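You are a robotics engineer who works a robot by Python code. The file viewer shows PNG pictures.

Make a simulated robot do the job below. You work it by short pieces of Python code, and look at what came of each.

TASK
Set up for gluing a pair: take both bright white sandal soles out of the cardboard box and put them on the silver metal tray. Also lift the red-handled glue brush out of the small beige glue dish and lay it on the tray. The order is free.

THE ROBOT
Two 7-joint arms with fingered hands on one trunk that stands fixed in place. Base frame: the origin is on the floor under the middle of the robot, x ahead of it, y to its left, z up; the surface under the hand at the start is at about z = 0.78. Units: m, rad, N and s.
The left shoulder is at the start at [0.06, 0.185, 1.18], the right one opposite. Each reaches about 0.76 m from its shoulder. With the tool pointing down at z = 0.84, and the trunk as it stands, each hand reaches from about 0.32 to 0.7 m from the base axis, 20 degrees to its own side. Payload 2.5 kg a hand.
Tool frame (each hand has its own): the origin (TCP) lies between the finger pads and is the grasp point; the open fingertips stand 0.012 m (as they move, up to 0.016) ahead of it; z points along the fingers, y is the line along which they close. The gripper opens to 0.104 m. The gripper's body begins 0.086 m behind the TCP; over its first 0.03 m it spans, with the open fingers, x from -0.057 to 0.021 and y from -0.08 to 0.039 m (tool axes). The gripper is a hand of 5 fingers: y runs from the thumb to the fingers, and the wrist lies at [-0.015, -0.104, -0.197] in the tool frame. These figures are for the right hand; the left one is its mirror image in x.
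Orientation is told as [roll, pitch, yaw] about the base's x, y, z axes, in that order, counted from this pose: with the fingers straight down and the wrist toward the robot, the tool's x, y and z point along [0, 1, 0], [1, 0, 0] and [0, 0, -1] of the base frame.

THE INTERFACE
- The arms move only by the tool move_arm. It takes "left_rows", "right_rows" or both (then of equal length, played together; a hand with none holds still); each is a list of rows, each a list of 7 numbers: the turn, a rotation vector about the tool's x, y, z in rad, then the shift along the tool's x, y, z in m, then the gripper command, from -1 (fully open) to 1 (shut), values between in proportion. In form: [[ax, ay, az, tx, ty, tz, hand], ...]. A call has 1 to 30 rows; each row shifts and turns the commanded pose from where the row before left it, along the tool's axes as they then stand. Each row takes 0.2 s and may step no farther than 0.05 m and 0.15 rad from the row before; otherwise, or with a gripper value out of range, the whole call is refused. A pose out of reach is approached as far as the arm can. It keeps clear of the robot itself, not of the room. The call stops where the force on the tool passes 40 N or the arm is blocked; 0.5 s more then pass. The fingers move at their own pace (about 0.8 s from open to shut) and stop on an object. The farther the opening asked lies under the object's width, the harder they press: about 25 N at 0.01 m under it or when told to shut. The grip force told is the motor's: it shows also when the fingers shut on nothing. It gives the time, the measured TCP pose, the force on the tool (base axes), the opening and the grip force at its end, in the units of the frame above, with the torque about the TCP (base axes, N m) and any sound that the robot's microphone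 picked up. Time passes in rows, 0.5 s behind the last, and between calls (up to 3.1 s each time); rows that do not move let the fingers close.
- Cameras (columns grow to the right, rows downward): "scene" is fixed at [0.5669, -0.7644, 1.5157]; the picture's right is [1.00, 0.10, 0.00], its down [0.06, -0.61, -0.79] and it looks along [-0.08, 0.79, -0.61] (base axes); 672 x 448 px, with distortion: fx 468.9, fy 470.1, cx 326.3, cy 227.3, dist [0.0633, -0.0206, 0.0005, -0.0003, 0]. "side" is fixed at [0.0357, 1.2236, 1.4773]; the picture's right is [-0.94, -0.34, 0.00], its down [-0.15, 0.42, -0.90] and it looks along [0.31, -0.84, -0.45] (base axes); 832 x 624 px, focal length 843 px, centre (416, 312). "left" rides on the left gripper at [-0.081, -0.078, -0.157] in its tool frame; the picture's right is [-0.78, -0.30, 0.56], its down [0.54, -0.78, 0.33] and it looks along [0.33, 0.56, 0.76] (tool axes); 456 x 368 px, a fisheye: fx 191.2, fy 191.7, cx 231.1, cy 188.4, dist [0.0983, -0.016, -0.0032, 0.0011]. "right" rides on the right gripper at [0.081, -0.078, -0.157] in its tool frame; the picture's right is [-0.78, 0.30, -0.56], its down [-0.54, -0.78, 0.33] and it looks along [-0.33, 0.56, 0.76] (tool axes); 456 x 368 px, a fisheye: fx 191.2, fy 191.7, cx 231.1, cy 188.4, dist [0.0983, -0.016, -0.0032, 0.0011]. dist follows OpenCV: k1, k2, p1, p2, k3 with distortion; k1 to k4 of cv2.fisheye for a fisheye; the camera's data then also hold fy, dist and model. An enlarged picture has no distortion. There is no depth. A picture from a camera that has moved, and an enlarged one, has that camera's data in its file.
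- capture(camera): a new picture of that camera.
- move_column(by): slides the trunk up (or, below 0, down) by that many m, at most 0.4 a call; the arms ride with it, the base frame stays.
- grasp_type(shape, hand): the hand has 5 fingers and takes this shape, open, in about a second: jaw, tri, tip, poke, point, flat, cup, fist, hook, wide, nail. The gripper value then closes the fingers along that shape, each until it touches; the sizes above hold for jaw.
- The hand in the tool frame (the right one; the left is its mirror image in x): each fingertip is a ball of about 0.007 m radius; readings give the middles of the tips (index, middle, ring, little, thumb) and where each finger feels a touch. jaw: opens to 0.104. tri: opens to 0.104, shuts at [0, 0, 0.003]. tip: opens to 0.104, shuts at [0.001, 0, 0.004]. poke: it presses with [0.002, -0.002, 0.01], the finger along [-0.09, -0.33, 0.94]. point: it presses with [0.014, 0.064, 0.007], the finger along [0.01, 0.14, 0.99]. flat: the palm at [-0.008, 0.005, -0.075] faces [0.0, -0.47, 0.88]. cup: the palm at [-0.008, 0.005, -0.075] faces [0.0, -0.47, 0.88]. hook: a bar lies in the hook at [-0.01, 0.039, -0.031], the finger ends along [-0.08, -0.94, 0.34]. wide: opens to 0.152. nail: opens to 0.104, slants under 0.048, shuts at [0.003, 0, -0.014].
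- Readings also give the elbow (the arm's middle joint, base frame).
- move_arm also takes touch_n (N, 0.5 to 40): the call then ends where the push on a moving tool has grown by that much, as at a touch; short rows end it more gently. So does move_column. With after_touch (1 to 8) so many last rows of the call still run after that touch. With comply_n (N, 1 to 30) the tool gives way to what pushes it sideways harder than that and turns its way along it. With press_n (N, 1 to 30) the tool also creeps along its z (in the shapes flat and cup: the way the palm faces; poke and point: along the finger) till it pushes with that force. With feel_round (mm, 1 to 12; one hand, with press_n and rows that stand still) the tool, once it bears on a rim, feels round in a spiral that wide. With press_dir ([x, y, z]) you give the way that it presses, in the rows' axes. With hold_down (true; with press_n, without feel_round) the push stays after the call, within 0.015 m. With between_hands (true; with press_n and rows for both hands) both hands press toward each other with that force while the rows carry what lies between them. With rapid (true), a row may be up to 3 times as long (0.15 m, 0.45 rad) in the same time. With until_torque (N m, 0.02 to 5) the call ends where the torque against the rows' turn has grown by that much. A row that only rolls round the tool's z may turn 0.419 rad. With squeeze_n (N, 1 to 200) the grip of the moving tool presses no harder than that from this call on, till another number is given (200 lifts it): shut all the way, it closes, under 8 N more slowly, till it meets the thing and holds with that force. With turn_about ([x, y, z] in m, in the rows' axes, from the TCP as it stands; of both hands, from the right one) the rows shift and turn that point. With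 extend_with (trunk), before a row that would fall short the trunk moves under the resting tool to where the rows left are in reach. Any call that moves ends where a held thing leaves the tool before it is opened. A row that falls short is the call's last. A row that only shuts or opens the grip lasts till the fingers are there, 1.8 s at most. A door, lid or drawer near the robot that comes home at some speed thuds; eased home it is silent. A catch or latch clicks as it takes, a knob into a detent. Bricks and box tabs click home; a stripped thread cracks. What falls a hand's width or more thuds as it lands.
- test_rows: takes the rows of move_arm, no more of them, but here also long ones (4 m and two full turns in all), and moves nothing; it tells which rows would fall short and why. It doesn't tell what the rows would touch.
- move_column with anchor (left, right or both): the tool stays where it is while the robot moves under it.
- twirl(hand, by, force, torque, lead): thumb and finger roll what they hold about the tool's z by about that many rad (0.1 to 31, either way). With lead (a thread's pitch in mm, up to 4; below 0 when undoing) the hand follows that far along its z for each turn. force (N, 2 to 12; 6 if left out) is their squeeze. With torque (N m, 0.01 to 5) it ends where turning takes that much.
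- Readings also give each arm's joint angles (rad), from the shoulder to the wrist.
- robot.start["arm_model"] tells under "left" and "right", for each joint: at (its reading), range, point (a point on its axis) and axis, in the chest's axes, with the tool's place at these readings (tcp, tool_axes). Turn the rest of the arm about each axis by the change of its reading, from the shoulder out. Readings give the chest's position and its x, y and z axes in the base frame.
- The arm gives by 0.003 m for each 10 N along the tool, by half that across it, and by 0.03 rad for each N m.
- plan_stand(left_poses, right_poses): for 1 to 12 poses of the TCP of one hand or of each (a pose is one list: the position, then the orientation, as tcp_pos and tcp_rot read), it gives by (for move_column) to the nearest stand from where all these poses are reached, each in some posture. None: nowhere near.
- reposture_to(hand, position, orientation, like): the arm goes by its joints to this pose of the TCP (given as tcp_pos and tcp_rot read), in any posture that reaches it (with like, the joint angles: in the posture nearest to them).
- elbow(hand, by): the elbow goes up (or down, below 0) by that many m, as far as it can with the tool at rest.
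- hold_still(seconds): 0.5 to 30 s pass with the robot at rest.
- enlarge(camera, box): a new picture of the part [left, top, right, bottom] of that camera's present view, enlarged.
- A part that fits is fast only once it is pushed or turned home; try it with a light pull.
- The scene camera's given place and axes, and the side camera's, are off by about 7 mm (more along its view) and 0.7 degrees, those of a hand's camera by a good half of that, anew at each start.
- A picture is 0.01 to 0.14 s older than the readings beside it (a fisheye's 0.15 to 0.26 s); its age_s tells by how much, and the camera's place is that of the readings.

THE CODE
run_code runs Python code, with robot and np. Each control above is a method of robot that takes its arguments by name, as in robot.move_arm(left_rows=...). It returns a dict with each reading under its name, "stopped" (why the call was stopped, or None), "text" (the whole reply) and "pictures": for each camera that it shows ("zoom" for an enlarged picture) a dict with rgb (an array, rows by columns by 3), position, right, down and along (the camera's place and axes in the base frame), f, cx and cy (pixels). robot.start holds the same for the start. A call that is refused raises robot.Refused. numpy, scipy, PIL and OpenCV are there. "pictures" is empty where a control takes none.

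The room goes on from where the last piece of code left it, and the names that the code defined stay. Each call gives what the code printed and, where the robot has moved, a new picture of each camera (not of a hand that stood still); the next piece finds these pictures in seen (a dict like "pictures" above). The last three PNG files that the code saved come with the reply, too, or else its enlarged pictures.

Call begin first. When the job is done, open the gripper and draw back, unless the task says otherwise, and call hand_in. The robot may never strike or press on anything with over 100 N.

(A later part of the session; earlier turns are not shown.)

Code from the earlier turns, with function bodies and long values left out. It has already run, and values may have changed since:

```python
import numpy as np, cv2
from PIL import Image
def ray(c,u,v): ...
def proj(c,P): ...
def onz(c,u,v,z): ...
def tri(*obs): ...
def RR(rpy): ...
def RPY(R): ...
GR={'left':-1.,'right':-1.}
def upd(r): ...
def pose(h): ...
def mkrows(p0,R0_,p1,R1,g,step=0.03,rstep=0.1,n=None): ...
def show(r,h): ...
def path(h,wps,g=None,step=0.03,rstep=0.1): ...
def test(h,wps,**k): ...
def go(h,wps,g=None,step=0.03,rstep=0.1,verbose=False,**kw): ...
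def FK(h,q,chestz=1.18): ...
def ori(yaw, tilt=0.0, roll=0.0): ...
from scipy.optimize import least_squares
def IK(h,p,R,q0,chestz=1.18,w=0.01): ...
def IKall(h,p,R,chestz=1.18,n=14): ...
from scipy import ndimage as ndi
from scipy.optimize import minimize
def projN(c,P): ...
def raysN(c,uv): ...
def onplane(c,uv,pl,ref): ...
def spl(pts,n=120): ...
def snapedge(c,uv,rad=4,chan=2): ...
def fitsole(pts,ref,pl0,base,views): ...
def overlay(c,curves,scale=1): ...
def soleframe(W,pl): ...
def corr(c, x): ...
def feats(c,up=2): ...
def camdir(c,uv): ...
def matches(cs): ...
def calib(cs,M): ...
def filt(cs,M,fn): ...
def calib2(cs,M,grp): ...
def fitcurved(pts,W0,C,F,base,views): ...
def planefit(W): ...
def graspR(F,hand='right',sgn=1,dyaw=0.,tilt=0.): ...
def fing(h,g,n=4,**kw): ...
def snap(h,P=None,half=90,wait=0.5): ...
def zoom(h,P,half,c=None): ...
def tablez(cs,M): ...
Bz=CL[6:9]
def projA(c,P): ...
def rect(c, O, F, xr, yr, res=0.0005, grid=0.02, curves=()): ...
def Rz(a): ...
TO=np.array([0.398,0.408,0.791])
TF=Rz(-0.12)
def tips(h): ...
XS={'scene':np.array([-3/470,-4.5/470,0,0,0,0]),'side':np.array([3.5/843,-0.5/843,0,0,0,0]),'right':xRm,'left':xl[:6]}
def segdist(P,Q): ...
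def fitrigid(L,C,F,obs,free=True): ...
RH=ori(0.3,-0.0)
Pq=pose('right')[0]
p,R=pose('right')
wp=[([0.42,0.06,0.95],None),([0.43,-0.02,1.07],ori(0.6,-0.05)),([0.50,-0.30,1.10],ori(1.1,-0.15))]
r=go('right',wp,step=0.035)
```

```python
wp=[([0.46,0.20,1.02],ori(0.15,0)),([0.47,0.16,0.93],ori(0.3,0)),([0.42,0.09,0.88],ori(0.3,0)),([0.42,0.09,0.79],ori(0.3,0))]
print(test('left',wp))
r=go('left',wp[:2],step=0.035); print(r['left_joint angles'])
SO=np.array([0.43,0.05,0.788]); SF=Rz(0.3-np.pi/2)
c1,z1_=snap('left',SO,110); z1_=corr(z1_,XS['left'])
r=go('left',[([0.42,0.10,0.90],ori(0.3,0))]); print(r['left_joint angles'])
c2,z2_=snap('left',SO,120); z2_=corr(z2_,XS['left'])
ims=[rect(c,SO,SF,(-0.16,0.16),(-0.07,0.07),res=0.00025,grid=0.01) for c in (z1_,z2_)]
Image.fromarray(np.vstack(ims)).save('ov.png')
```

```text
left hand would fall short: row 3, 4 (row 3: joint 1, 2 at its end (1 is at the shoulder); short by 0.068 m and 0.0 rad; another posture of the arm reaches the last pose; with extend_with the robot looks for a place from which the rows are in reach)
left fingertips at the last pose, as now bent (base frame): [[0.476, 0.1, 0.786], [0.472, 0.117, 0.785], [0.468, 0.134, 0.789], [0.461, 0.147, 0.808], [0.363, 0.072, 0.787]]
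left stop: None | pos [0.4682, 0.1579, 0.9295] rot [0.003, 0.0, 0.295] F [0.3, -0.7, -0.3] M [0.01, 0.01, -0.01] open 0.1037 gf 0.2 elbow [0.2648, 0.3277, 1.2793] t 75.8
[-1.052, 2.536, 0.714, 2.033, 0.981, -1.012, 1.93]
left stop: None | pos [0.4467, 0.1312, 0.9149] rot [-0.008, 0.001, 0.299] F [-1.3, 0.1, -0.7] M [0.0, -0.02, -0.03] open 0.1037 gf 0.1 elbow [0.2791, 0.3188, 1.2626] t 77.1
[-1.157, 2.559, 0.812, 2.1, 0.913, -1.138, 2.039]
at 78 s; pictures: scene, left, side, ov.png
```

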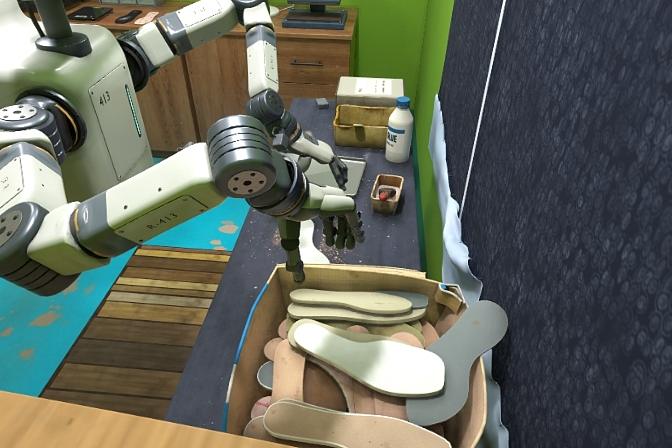

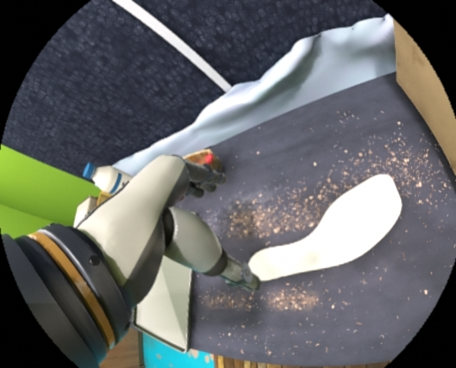

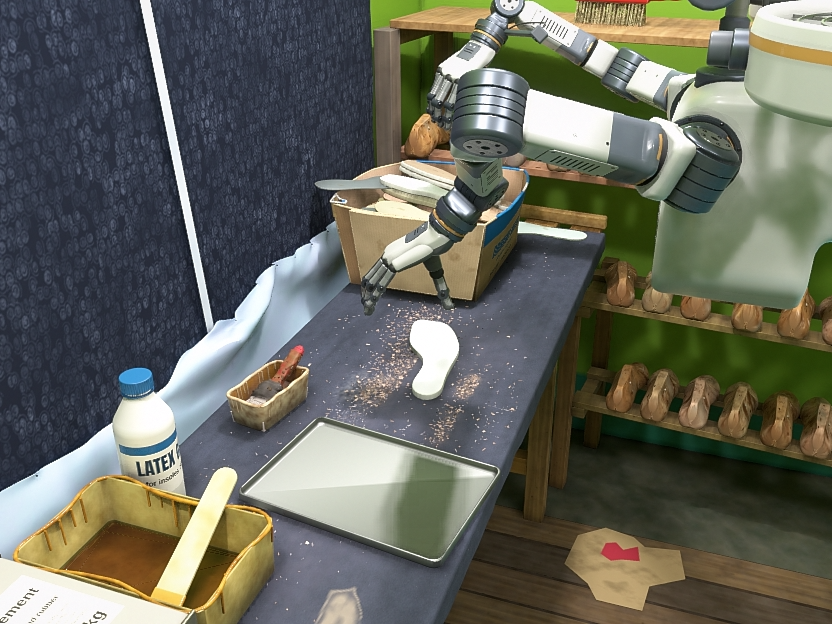

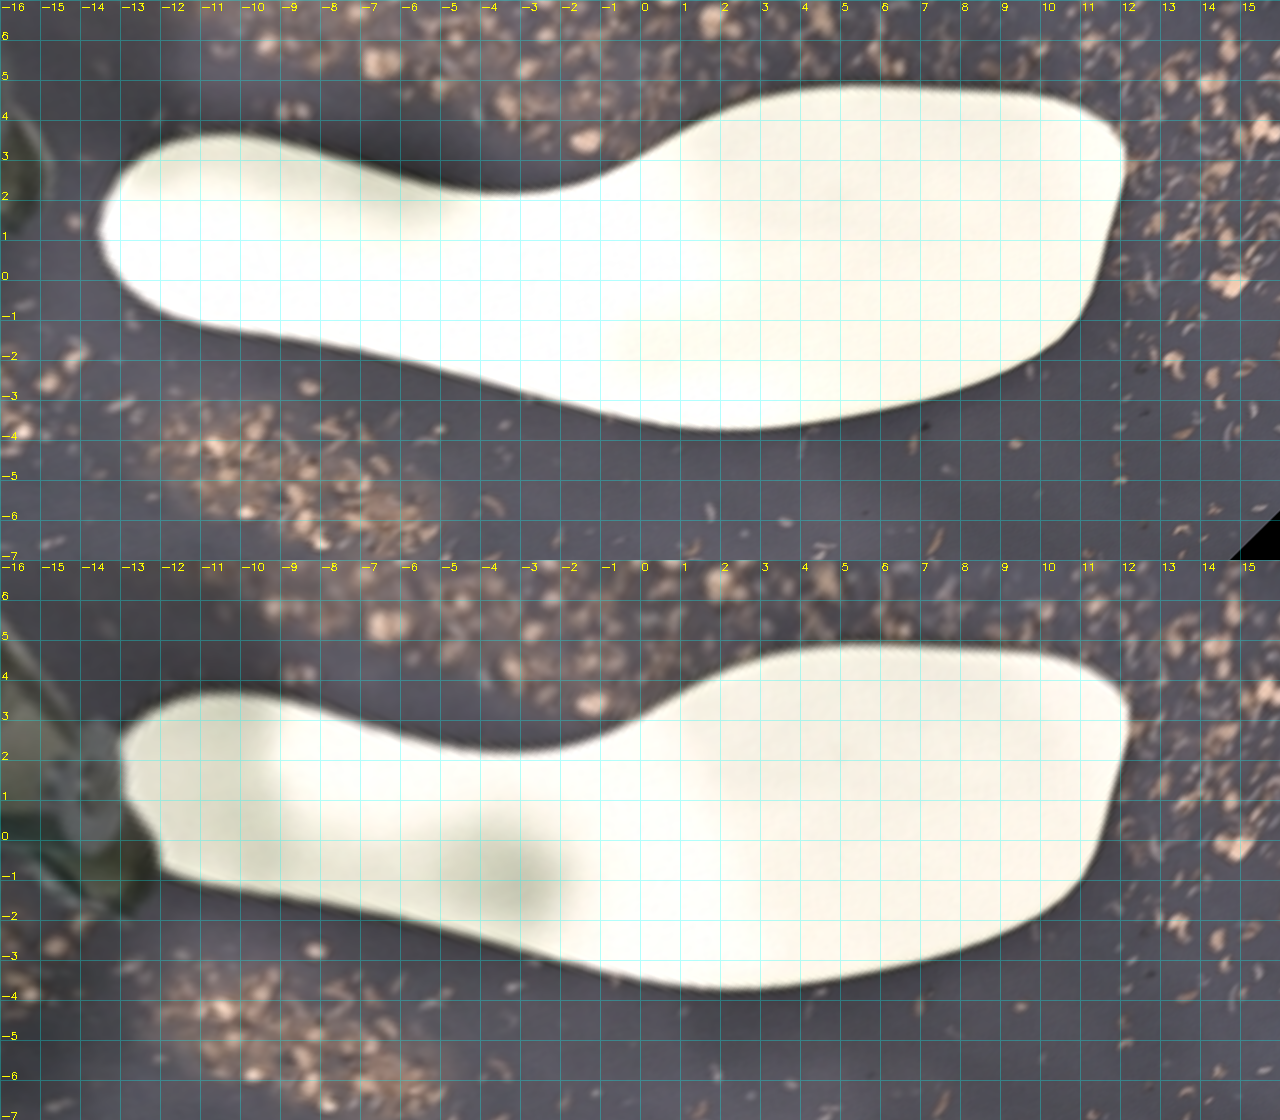

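```python
def outline(c,O,F,xr=(-0.17,0.17),yr=(-0.08,0.08),res=0.0005,n=140):
    im=rect(c,O,F,xr,yr,res=res,grid=0); m=(im.min(2)>150).astype(np.uint8)
    m=cv2.morphologyEx(m,cv2.MORPH_OPEN,np.ones((7,7),np.uint8))
    ct=max(cv2.findContours(m,cv2.RETR_EXTERNAL,cv2.CHAIN_APPROX_NONE)[0],key=cv2.contourArea)[:,0].astype(float)
    ct=ndi.gaussian_filter1d(ct,2,axis=0,mode='wrap'); ct=ct[np.linspace(0,len(ct),n,endpoint=False).astype(int)]
    return np.c_[xr[0]+ct[:,0]*res,yr[1]-ct[:,1]*res]
SO[2]=0.789
LS=outline(z1_,SO,SF); M=cv2.moments((LS*1000).astype(np.float32)); cc=np.array([M['m10'],M['m01']])/M['m00']/1000
LS=LS-cc; C1=SO+SF[:,:2]@cc; print(cc,C1,LS.min(0),LS.max(0))
# brush in its own plane
bt=np.array([0.5995,0.204,0.8436]); be=np.array([0.6197,0.3287,0.8044]); ba=(be-bt)/np.linalg.norm(be-bt); bb=np.cross([0,0,1],ba); bb/=np.linalg.norm(bb)
BF=np.c_[ba,bb,np.cross(ba,bb)]
ims=[rect(c,bt,BF,(-0.02,0.16),(-0.05,0.05),res=0.00025,grid=0.01) for c in (Bz[0],Bz[2])]
Image.fromarray(np.vstack(ims)).save('ov.png')
LBr=np.array([(0,-.006),(.012,-.009),(.02,-.011),(.04,-.011),(.06,-.011),(.075,-.011),(.082,-.02),(.095,-.022),(.11,-.021),(.135,-.019),(.135,0),(.135,.019),(.11,.021),(.095,.022),(.082,.02),(.075,.011),(.06,.011),(.04,.011),(.02,.011),(.012,.009),(0,.006)])
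def tf(L,x): 
    c,s=np.cos(x[2]),np.sin(x[2]); return L@np.array([[c,s],[-s,c]])+x[:2]
def sd(P,Q):
    a=np.sum(Q[:,0]*np.roll(Q[:,1],-1)-Q[:,1]*np.roll(Q[:,0],-1)); return -np.sign(a)*segdist(P,Q)
def wall(P,hx=0.137,hy=0.092,rc=0.008):
    q=np.abs(P)-[hx-rc,hy-rc]; return -(np.linalg.norm(np.maximum(q,0),axis=1)+np.minimum(q.max(1),0)-rc)
FS=np.array([(-0.038,-0.042),(-0.031,0.027),(-0.048,0.027),(-0.065,0.031)]); FBr=np.array([(0.035,-0.021),(0.035,0.021),(0.05,0.021),(0.05,-0.021)])
L2=LS[::2]
def clear(x):
    A,B,Br=tf(L2,x[:3]),tf(L2,x[3:6]),tf(LBr,x[6:9]); fa,fb,fr=tf(FS,x[:3]),tf(FS,x[3:6]),tf(FBr,x[6:9])
    return np.array([wall(A).min(),wall(B).min(),wall(Br).min(),sd(A,B).min(),sd(Br,A).min(),sd(Br,B).min(),wall(fa).min()-.007,wall(fb).min()-.007,wall(fr).min()-.007,sd(fb,A).min()-.007,sd(fr,A).min()-.007,sd(fr,B).min()-.007])
def solve(x0):
    s=minimize(lambda y:-y[-1],np.r_[x0*100,0],constraints={'type':'ineq','fun':lambda y:clear(y[:-1]/100)*100-y[-1]},method='SLSQP',options={'maxiter':150,'eps':1e-3})
    return s.x[:-1]/100
LAY={}
for nm,x0 in {'same,head in':[0.012,0.046,-0.08,0.012,-0.046,0.05,0.0,0.0,np.pi],'same,head out':[0.012,0.046,-0.08,0.012,-0.046,0.05,-0.13,0.0,0],'opp':[0.012,0.046,-0.08,-0.012,-0.046,np.pi-0.08,-0.13,0.03,0],'nest':[0.012,-0.048,0.1,-0.012,0.02,np.pi+0.1,0.0,0.07,0]}.items():
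    x=solve(np.array(x0)); LAY[nm]=x; print(nm,x,(clear(x)*1000).round(1))
def drawlay(x):
    im=np.full((440,620,3),255,np.uint8); f=lambda P:np.c_[310+P[:,0]*2000,220-P[:,1]*2000].astype(np.int32)
    cv2.rectangle(im,(310-274,220-184),(310+274,220+184),(0,0,0),1)
    for L,F_,k in ((LS,FS,0),(LS,FS,3),(LBr,FBr,6)):
        cv2.polylines(im,[f(tf(L,x[k:k+3]))],True,(255,0,0),1)
        for q in f(tf(F_,x[k:k+3])): cv2.circle(im,(int(q[0]),int(q[1])),14,(0,0,255),1)
    return im
ims=[drawlay(x) for x in LAY.values()]; Image.fromarray(np.vstack([np.hstack(ims[:2]),np.hstack(ims[2:])])).save('ov2.png')
```

```text
[0.0061 0.006 ] [0.4376 0.0459 0.789 ] [-0.1406 -0.043 ] [0.1148 0.042 ]
same,head in [ 0.0218  0.052  -0.0353  0.0105 -0.0386  0.1316 -0.0022 -0.0016  3.1402] [-0.2  7.3 -0.2 -0.2 10.8  0.  -0.2 -0.2 62.5 29.5 -0.2 -0.2]
same,head out [ 0.0209  0.0511 -0.0353  0.0252 -0.038   0.1245 -0.1354  0.0152 -0.1561] [ 0.6  0.6  0.6  0.6  0.6  0.6  0.6  0.6 25.9 23.3  0.6  2.2]
opp [ 0.0244  0.0545 -0.0353 -0.0093 -0.0545  3.1063 -0.1389  0.0229 -0.1465] [-2.8 -2.8 -2.8 31.4 -2.8 -2.8 -2.8 -2.8 22.6 18.4 -2.8  9.9]
nest [ 0.0242 -0.0506 -0.1009 -0.0242  0.0234  3.0301  0.0053  0.0676  0.0001] [-3.6 -3.6 -3.6 -3.6 61.8  4.5 -3.6 24.1 -3.6 -3.6 53.2 -3.6]
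at 78 s; pictures: ov.png, ov2.png
```

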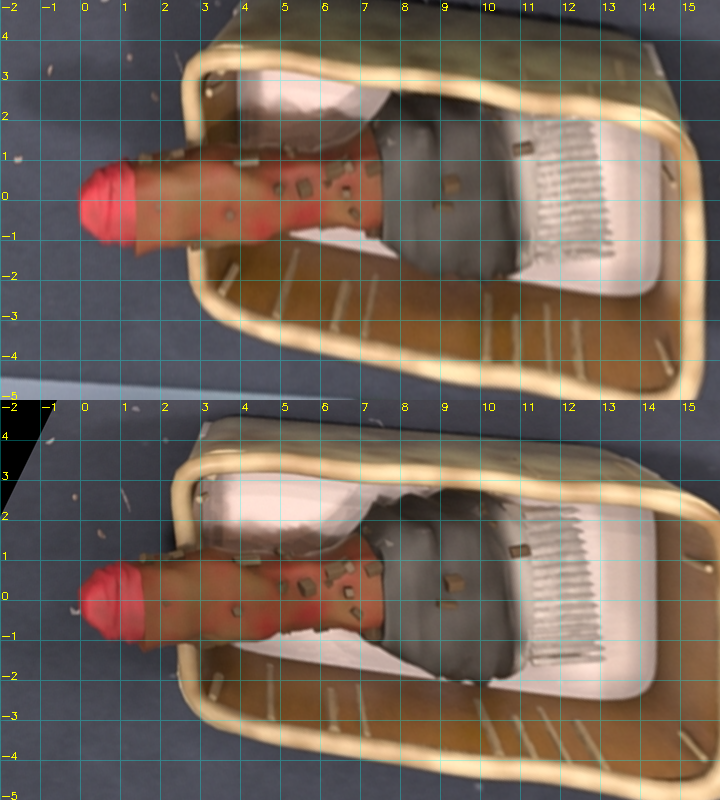

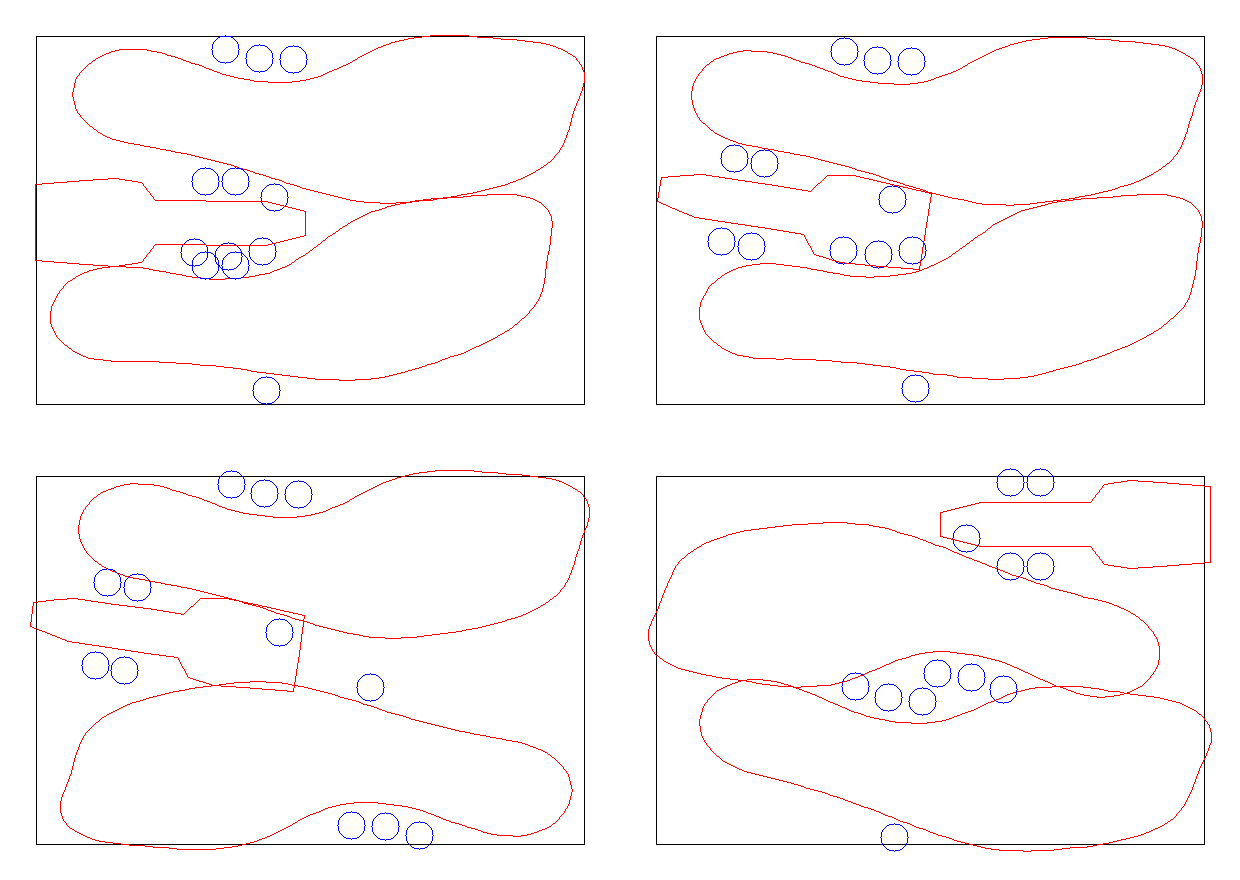

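```python
R=ori(0.3,0); p=np.array([0.38,0.38,1.06])
r=go('left',[([0.46,0.2,1.02],R),(p,R)],step=0.035); q0=np.array(r['left_joint angles']); print(q0)
cz=r['chest position'][2]
q,e,m=IK('left',p,R,[1.4,1.2,-1.5,2.0,1.2,-1.4,1.5],cz,w=0.01); print(q,e,m)
for s in np.linspace(0,1,7): 
    f=FK('left',q0+(q-q0)*s,cz); print(f[0],f[2][3])
try:
    r=upd(robot.reposture_to(hand='left',position=list(p),orientation=list(RPY(R)),like=list(q))); show(r,'left'); print(r['left_joint angles'])
except robot.Refused as ex: print('refused',ex)
def trayw(x,y,z): return np.array([*(TO[:2]+TF[:2,:2]@[x,y]),z])
print(test('left',[([0.42,0.09,0.9],R),([0.42,0.09,0.79],R),([0.42,0.09,0.86],R),(trayw(-0.02,-0.04,0.86),ori(1.55)),(trayw(-0.02,-0.04,0.792),ori(1.55)),(trayw(-0.02,0.045,0.792),ori(1.4))]))
```

```text
left stop: None | pos [0.3805, 0.3807, 1.0619] rot [-0.003, -0.001, 0.298] F [0.4, 0.2, 0.0] M [0.02, 0.02, -0.01] open 0.1037 gf 0.1 elbow [0.0593, 0.4537, 1.1385] t 80.0
[-0.311  1.372  0.761  2.135  1.211 -1.552  0.675]
[ 0.8304  1.8134 -0.6294  2.1369  1.3842 -1.1816  0.7832] 4.247682422140688e-05 0.3763994685478438
[0.3802 0.3801 1.0614] [0.0616 0.4524 1.1382]
[0.3942 0.3581 1.0644] [0.0743 0.4541 1.1549]
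[0.4013 0.3457 1.0665] [0.0796 0.4549 1.1738]
[0.4027 0.3433 1.0672] [0.0774 0.4549 1.1926]
[0.3993 0.3498 1.0666] [0.068  0.4541 1.2093]
[0.3916 0.3631 1.0644] [0.0522 0.4524 1.2218]
[0.38 0.38 1.06] [0.0314 0.4499 1.2285]
left stop: None | pos [0.3811, 0.3794, 1.0604] rot [0.001, 0.0, 0.299] F [-0.2, 0.1, 0.2] M [-0.01, -0.02, -0.01] open 0.1037 gf 0.0 elbow [0.0459, 0.4545, 1.1741] t 82.7
[-0.679, 1.374, 0.976, 2.166, 1.171, -1.407, 0.716]
every row is in reach
left fingertips at the last pose, as now bent (base frame): [[0.398, 0.512, 0.788], [0.381, 0.515, 0.787], [0.365, 0.519, 0.791], [0.35, 0.519, 0.81], [0.372, 0.397, 0.79]]
at 83 s; pictures: scene, left, side
```

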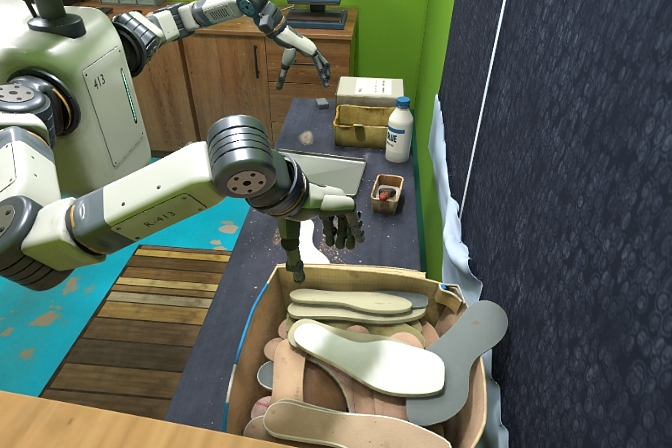

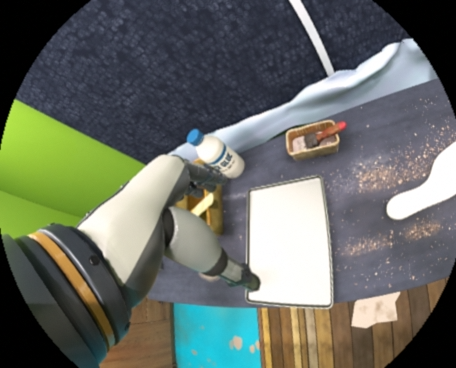

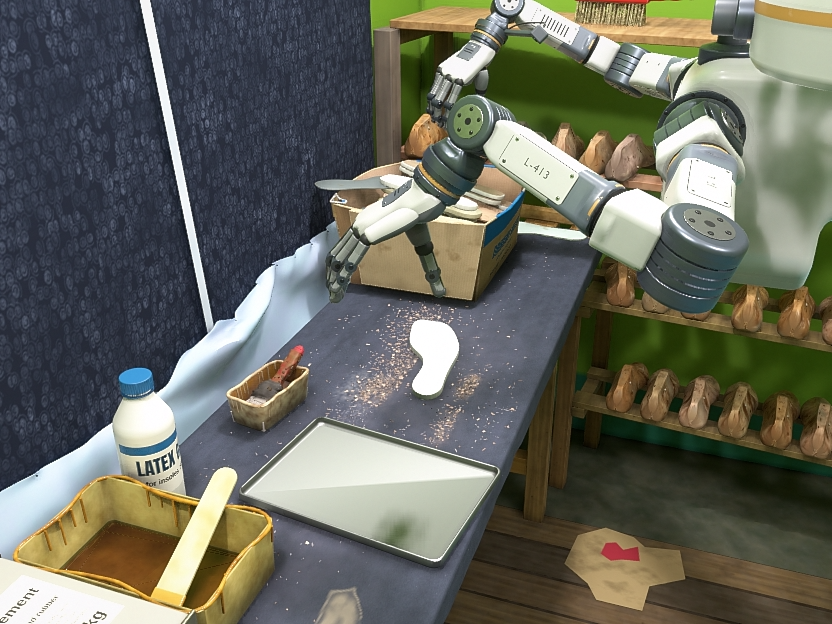

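```python
RL=graspR(SF,dyaw=-0.15); GL=C1+SF@[-0.04,-0.008,0]; print(GL,RPY(RL))
r=go('left',[([0.41,0.2,0.98],RL),([GL[0],GL[1],0.88],RL)],g=-0.3,step=0.035); print(r['left_joint angles'])
r=go('left',[([GL[0],GL[1],0.818],RL)],step=0.012)
c,z=snap('left',GL,100); z=corr(z,XS['left'])
W1=C1+LS@SF[:,:2].T
tp=tips('left'); tp2=tp.copy(); tp2[:,2]=0.789
Image.fromarray(rect(z,C1,SF,(-0.16,0.14),(-0.07,0.07),res=0.00025,grid=0.01,curves=[(W1,(255,0,0)),(tp2,(0,0,255))])).save('ov.png')
Image.fromarray(overlay(z,[(W1,(255,0,0)),(tp,(0,255,0)),(tp2,(0,0,255))],2)).save('ov2.png')
print((tp-C1)@SF)
```

```text
[0.4181 0.0818 0.789 ] [0.   0.   0.15]
left stop: None | pos [0.4158, 0.0807, 0.8795] rot [-0.003, 0.003, 0.152] F [-0.5, 0.6, -0.1] M [0.03, -0.01, 0.01] open 0.0673 gf 0.0 elbow [0.1869, 0.2989, 1.0022] t 86.6
[0.497, 0.489, -0.913, 2.077, 0.127, -1.672, 1.117]
left stop: None | pos [0.419, 0.083, 0.8175] rot [0.005, -0.005, 0.151] F [0.3, 0.6, 0.5] M [0.02, -0.03, 0.02] open 0.0673 gf 0.1 elbow [0.1725, 0.2973, 0.9815] t 88.2
[[-0.0292  0.0327  0.0252]
 [-0.0459  0.035   0.0252]
 [-0.062   0.0375  0.029 ]
 [-0.0764  0.0413  0.0424]
 [-0.0473 -0.0482  0.0252]]
at 89 s; pictures: scene, left, side, ov.png, ov2.png
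```

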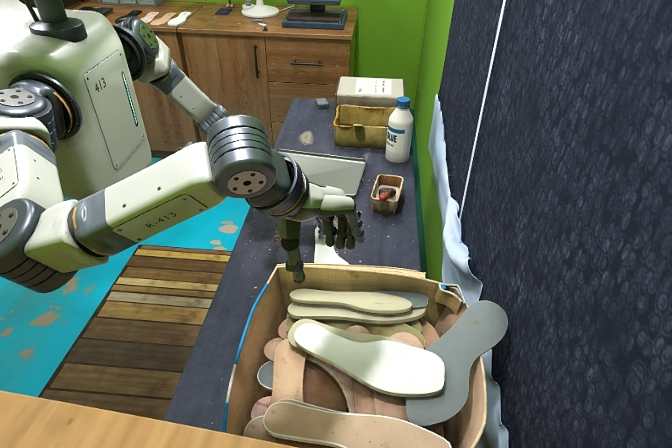

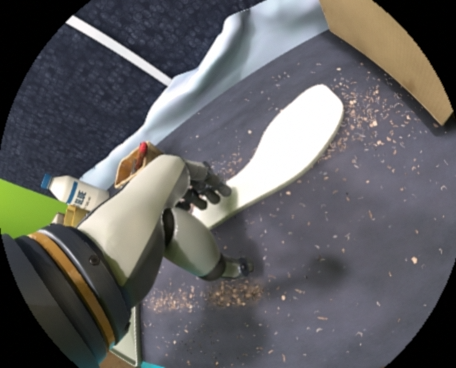

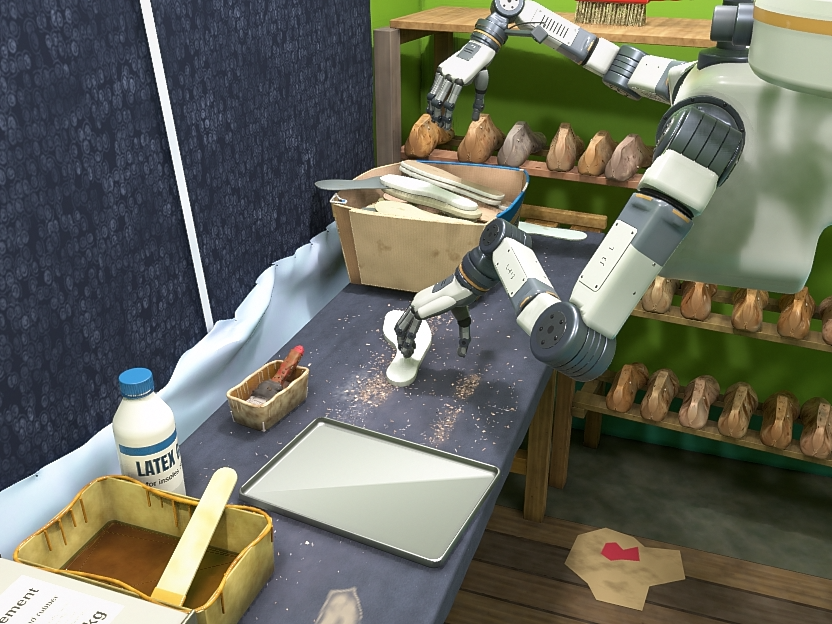

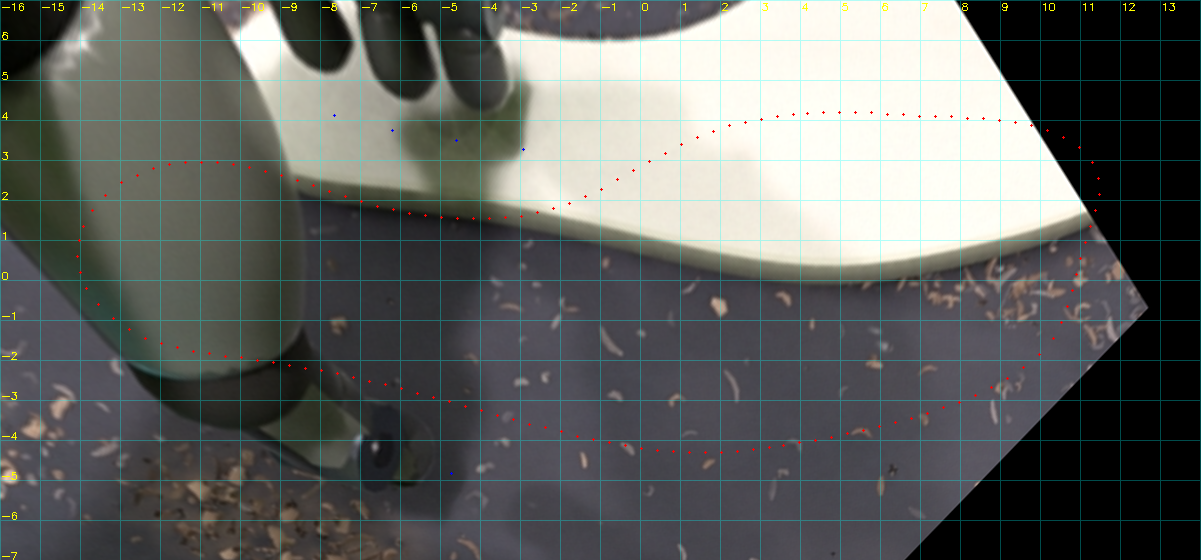

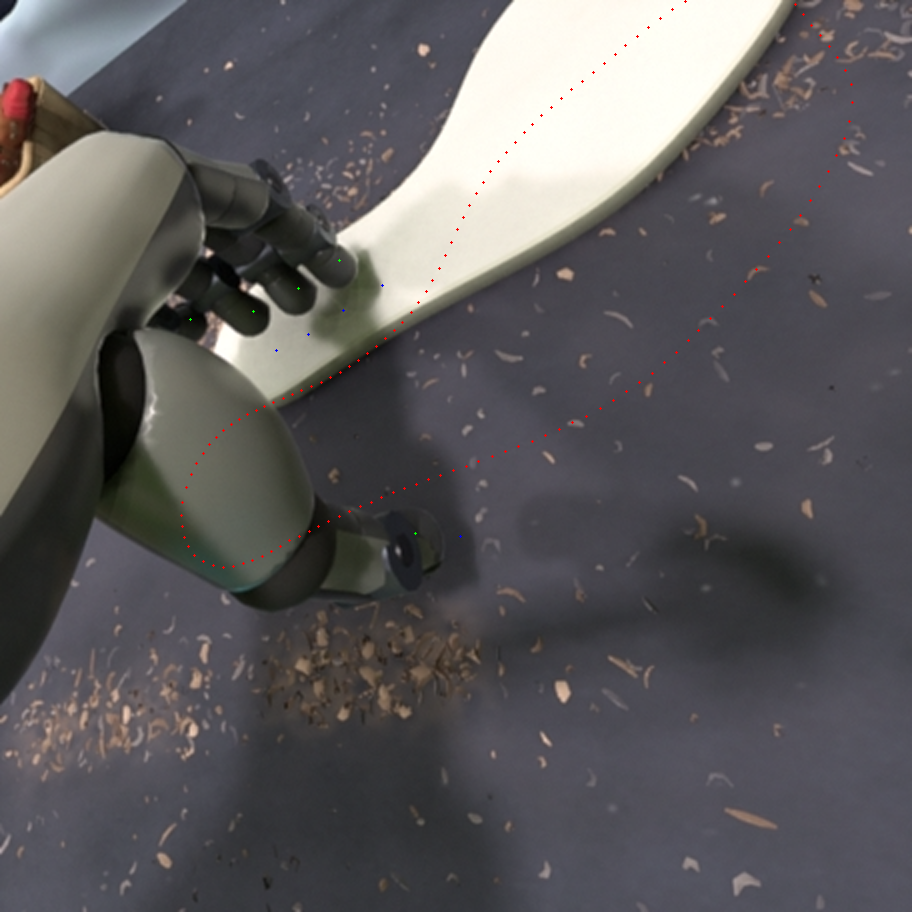

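```python
r=go('left',[([0.45,0.14,0.89],ori(0.2))],step=0.02)
def fit2d(L,O,F,x0=None):
    if x0 is None:
        M=cv2.moments((L*1000).astype(np.float32)); x0=np.r_[np.array([M['m10'],M['m01']])/M['m00']/1000,0]
    s=least_squares(lambda x:segdist(L,tf(LS,x))/0.0007,x0,loss='cauchy',x_scale=0.01)
    print('fit',s.x,'med res mm',np.median(abs(s.fun))*0.7)
    return O+F[:,:2]@s.x[:2],F@Rz(s.x[2])
Cg=C1+SF@[0.028,0.046,0]
c,z=snap('left',Cg,125); z=corr(z,XS['left'])
C1,SF=fit2d(outline(z,Cg,SF),Cg,SF); print(C1,np.arctan2(SF[1,0],SF[0,0]))
W1=C1+LS@SF[:,:2].T
Image.fromarray(rect(z,C1,SF,(-0.16,0.14),(-0.07,0.07),res=0.00025,grid=0.01,curves=[(W1,(255,0,0))])).save('ov.png')
```

```text
left stop: None | pos [0.4495, 0.1403, 0.8905] rot [-0.003, 0.0, 0.196] F [-0.7, 0.1, -0.3] M [-0.02, -0.02, -0.01] open 0.0673 gf 0.0 elbow [0.1905, 0.3301, 1.0065] t 90.0
fit [0.0094 0.0009 0.0406] med res mm 0.5674657348930812
[0.4935 0.0241 0.789 ] -1.2301641810132473
at 91 s; pictures: scene, left, side, ov.png
```

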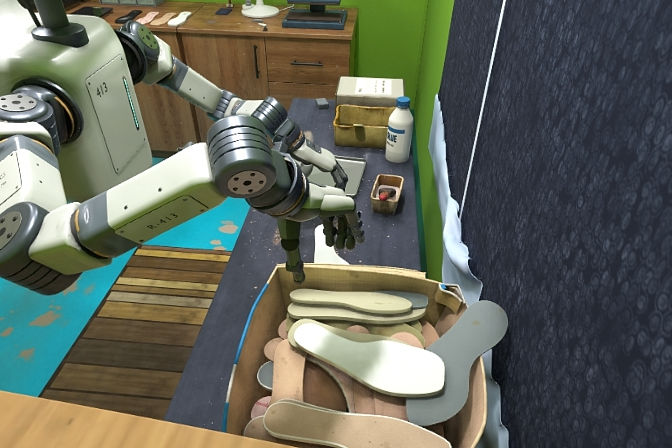

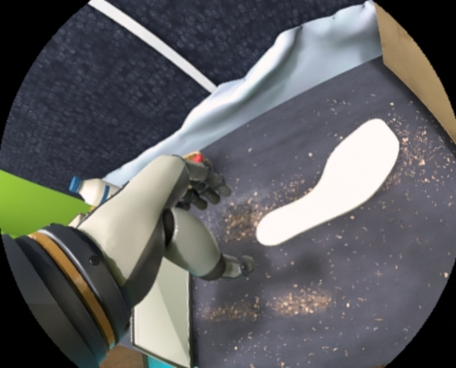

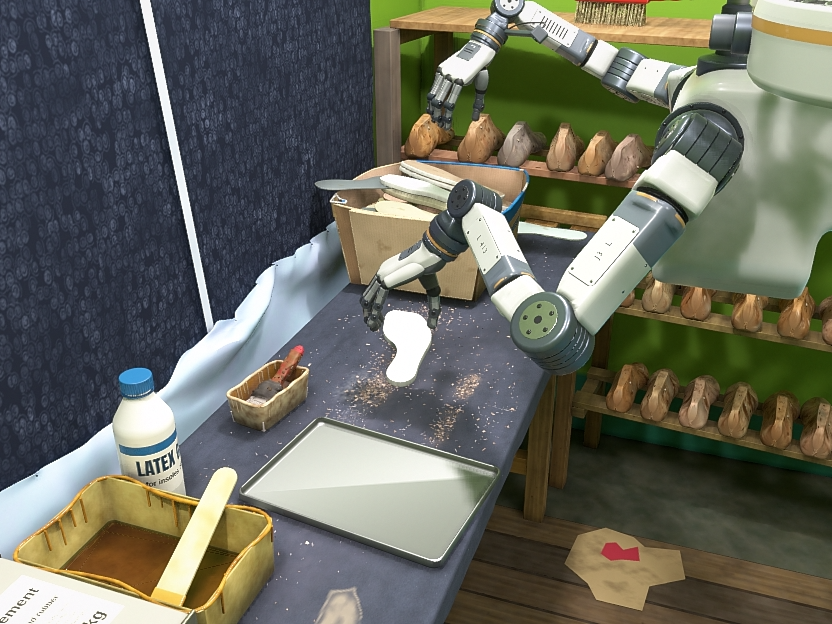

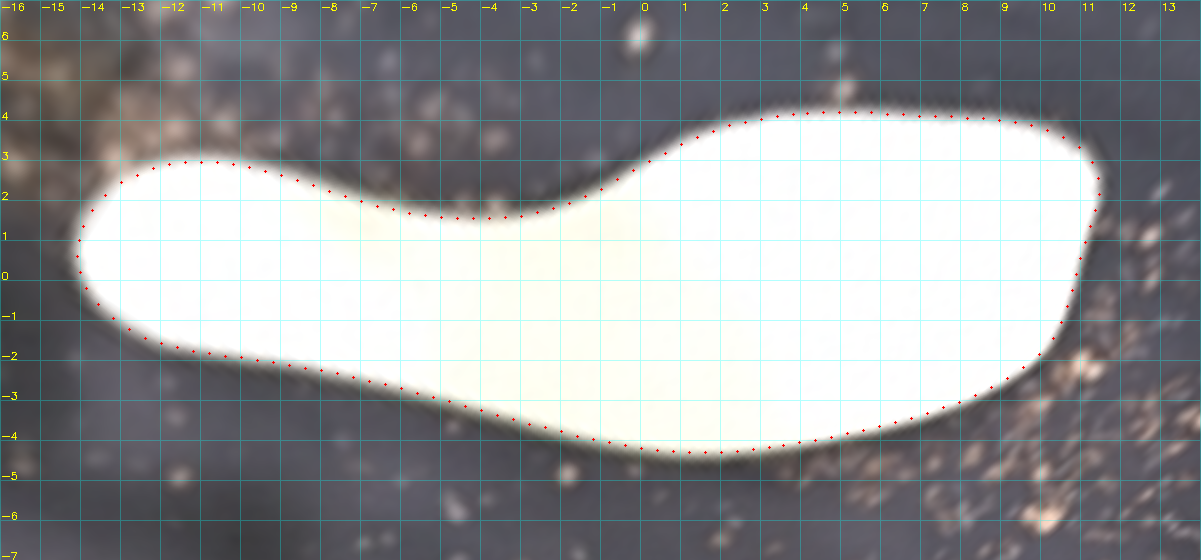

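```python
RL=graspR(SF,dyaw=-0.15); GL=C1+SF@[-0.04,-0.008,0]; print(GL,RPY(RL))
print(test('left',[([GL[0],GL[1],0.86],RL),([GL[0],GL[1],0.788],RL)]))
r=go('left',[([GL[0],GL[1],0.86],RL)],step=0.02)
r=go('left',[([GL[0],GL[1],0.818],RL)],step=0.01)
def checkL(name='ov.png'):
    c,z=snap('left',C1,120); z=corr(z,XS['left'])
    tp=tips('left'); tp2=tp.copy(); tp2[:,2]=0.789
    Image.fromarray(rect(z,C1,SF,(-0.16,0.14),(-0.07,0.07),res=0.00025,grid=0.01,curves=[(C1+LS@SF[:,:2].T,(255,0,0)),(tp2,(0,0,255))])).save(name)
    print((tp-C1)@SF); return z
z=checkL()
```

```text
[0.4726 0.0591 0.789 ] [0.     0.     0.1906]
every row is in reach
left fingertips at the last pose, as now bent (base frame): [[0.516, 0.061, 0.784], [0.512, 0.078, 0.784], [0.509, 0.093, 0.788], [0.509, 0.108, 0.801], [0.433, 0.051, 0.785]]
left stop: None | pos [0.4743, 0.0587, 0.8605] rot [-0.001, 0.0, 0.196] F [-1.1, -0.5, -0.3] M [0.02, 0.02, 0.03] open 0.0673 gf 0.2 elbow [0.2235, 0.2583, 0.986] t 92.0
left stop: None | pos [0.473, 0.0578, 0.8181] rot [0.0, 0.0, 0.186] F [0.1, -0.5, 0.2] M [0.01, -0.03, 0.02] open 0.0673 gf 0.0 elbow [0.2135, 0.2575, 0.9693] t 93.4
[[-0.0267  0.0316  0.0252]
 [-0.0435  0.0341  0.0251]
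 [-0.0596  0.0366  0.0289]
 [-0.074   0.0406  0.0422]
 [-0.0454 -0.0491  0.0256]]
at 94 s; pictures: scene, left, side, ov.png
```

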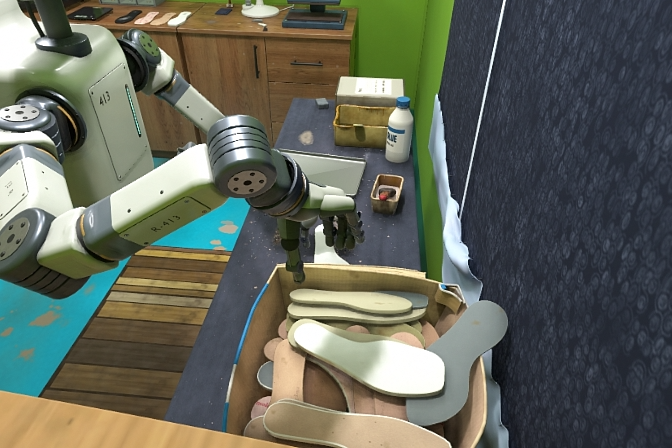

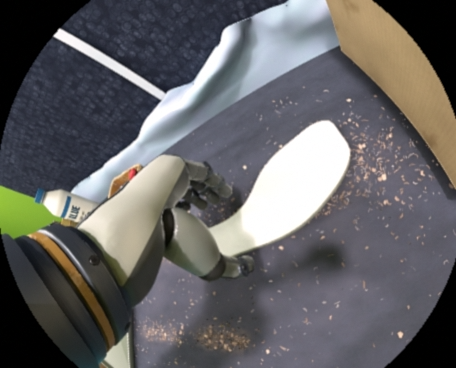

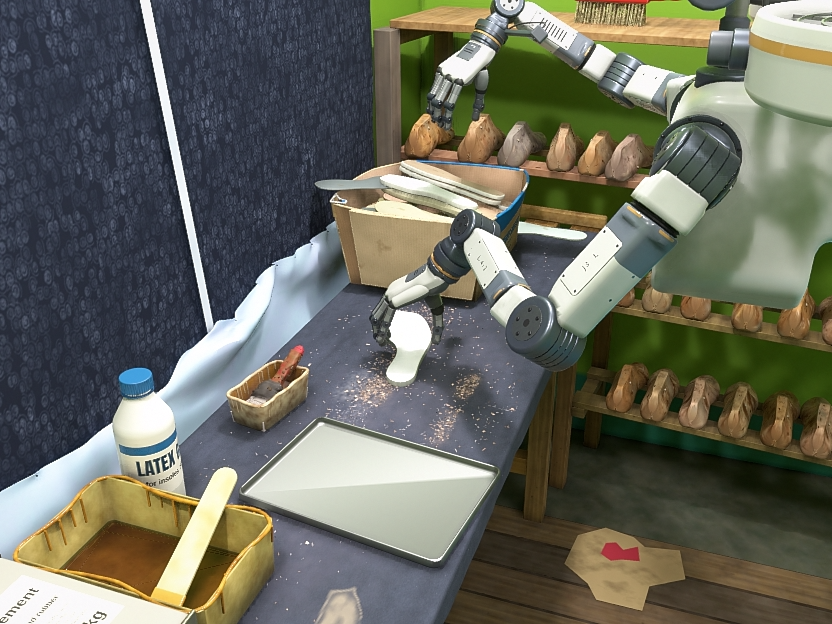

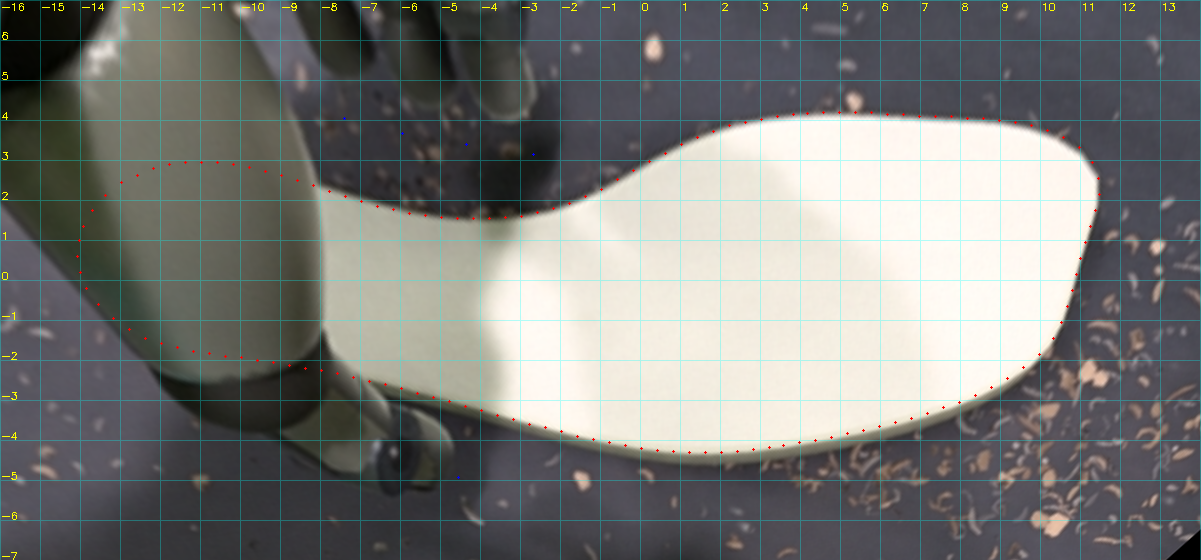

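```python
GL2=GL+RL[:,1]*0.001
r=go('left',[([GL2[0],GL2[1],0.80],RL)],step=0.006,touch_n=2.5)
r=go('left',[([GL2[0],GL2[1],0.786],RL)],step=0.0015,touch_n=2.2); print(r.get('left_touch'))
zt=pose('left')[0][2]; print('touch z',zt)
r=upd(robot.move_arm(left_rows=[[0,0,0,0,0,-0.0008,-0.3]])); show(r,'left'); print(r.get('left_touch'))
r=fing('left',0.0,2,squeeze_n=10); print(r.get('left_touch'))
r=fing('left',1.0,4,squeeze_n=10); show(r,'left'); print(r['left_fingertips'],r.get('left_touch'))
z=checkL()
zd=zoom('side',GL+[0.0,-0.02,0.01],70)
Image.fromarray(zd['rgb']).save('ov2.png')
```

```text
left stop: None | pos [0.4726, 0.0585, 0.8006] rot [0.0, 0.001, 0.187] F [-0.4, -0.6, -0.3] M [-0.01, 0.0, 0.0] open 0.0673 gf 0.1 elbow [0.205, 0.26, 0.9654] t 95.0
left stop: stopped in row 8 (left hand): the force on the tool changed by as much as was asked; the commanded pose now lies on the row's line, as far along as the tool got | pos [0.4748, 0.0613, 0.7922] rot [0.0, 0.0, 0.187] F [-0.5, 0.5, -0.3] M [-0.01, -0.03, 0.02] open 0.0671 gf 0.1 elbow [0.2052, 0.2607, 0.9631] t 97.1
[None, [0.0084, 0.0413, 0.012], None, None, None]
touch z 0.7922
left stop: None | pos [0.4741, 0.0624, 0.7921] rot [-0.001, -0.001, 0.196] F [0.5, 0.3, -0.4] M [0.0, 0.0, 0.04] open 0.0671 gf 0.2 elbow [0.2013, 0.2569, 0.9638] t 97.4
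None
None
left stop: None | pos [0.4742, 0.0622, 0.7923] rot [-0.001, -0.001, 0.196] F [-0.9, -0.2, -0.8] M [-0.03, -0.06, 0.02] open 0.0428 gf 9.8 elbow [0.2013, 0.2569, 0.9638] t 100.4
[[-0.0063, 0.0306, 0.0046], [0.0109, 0.0253, 0.0037], [0.0278, 0.0262, 0.0002], [0.0426, 0.025, -0.0115], [-0.0002, -0.0316, 0.0029]] [[-0.0081, 0.0266, 0.0048], [0.0114, 0.0197, 0.0037], [0.0278, 0.0214, 0.001], None, [-0.0013, -0.0271, 0.0025]]
[[-0.0317  0.0239 -0.0014]
 [-0.0495  0.0212 -0.0005]
 [-0.0661  0.0245  0.0029]
 [-0.0816  0.0245  0.0153]
 [-0.0467 -0.0367  0.0003]]
at 101 s; pictures: scene, left, side, ov.png, ov2.png
```

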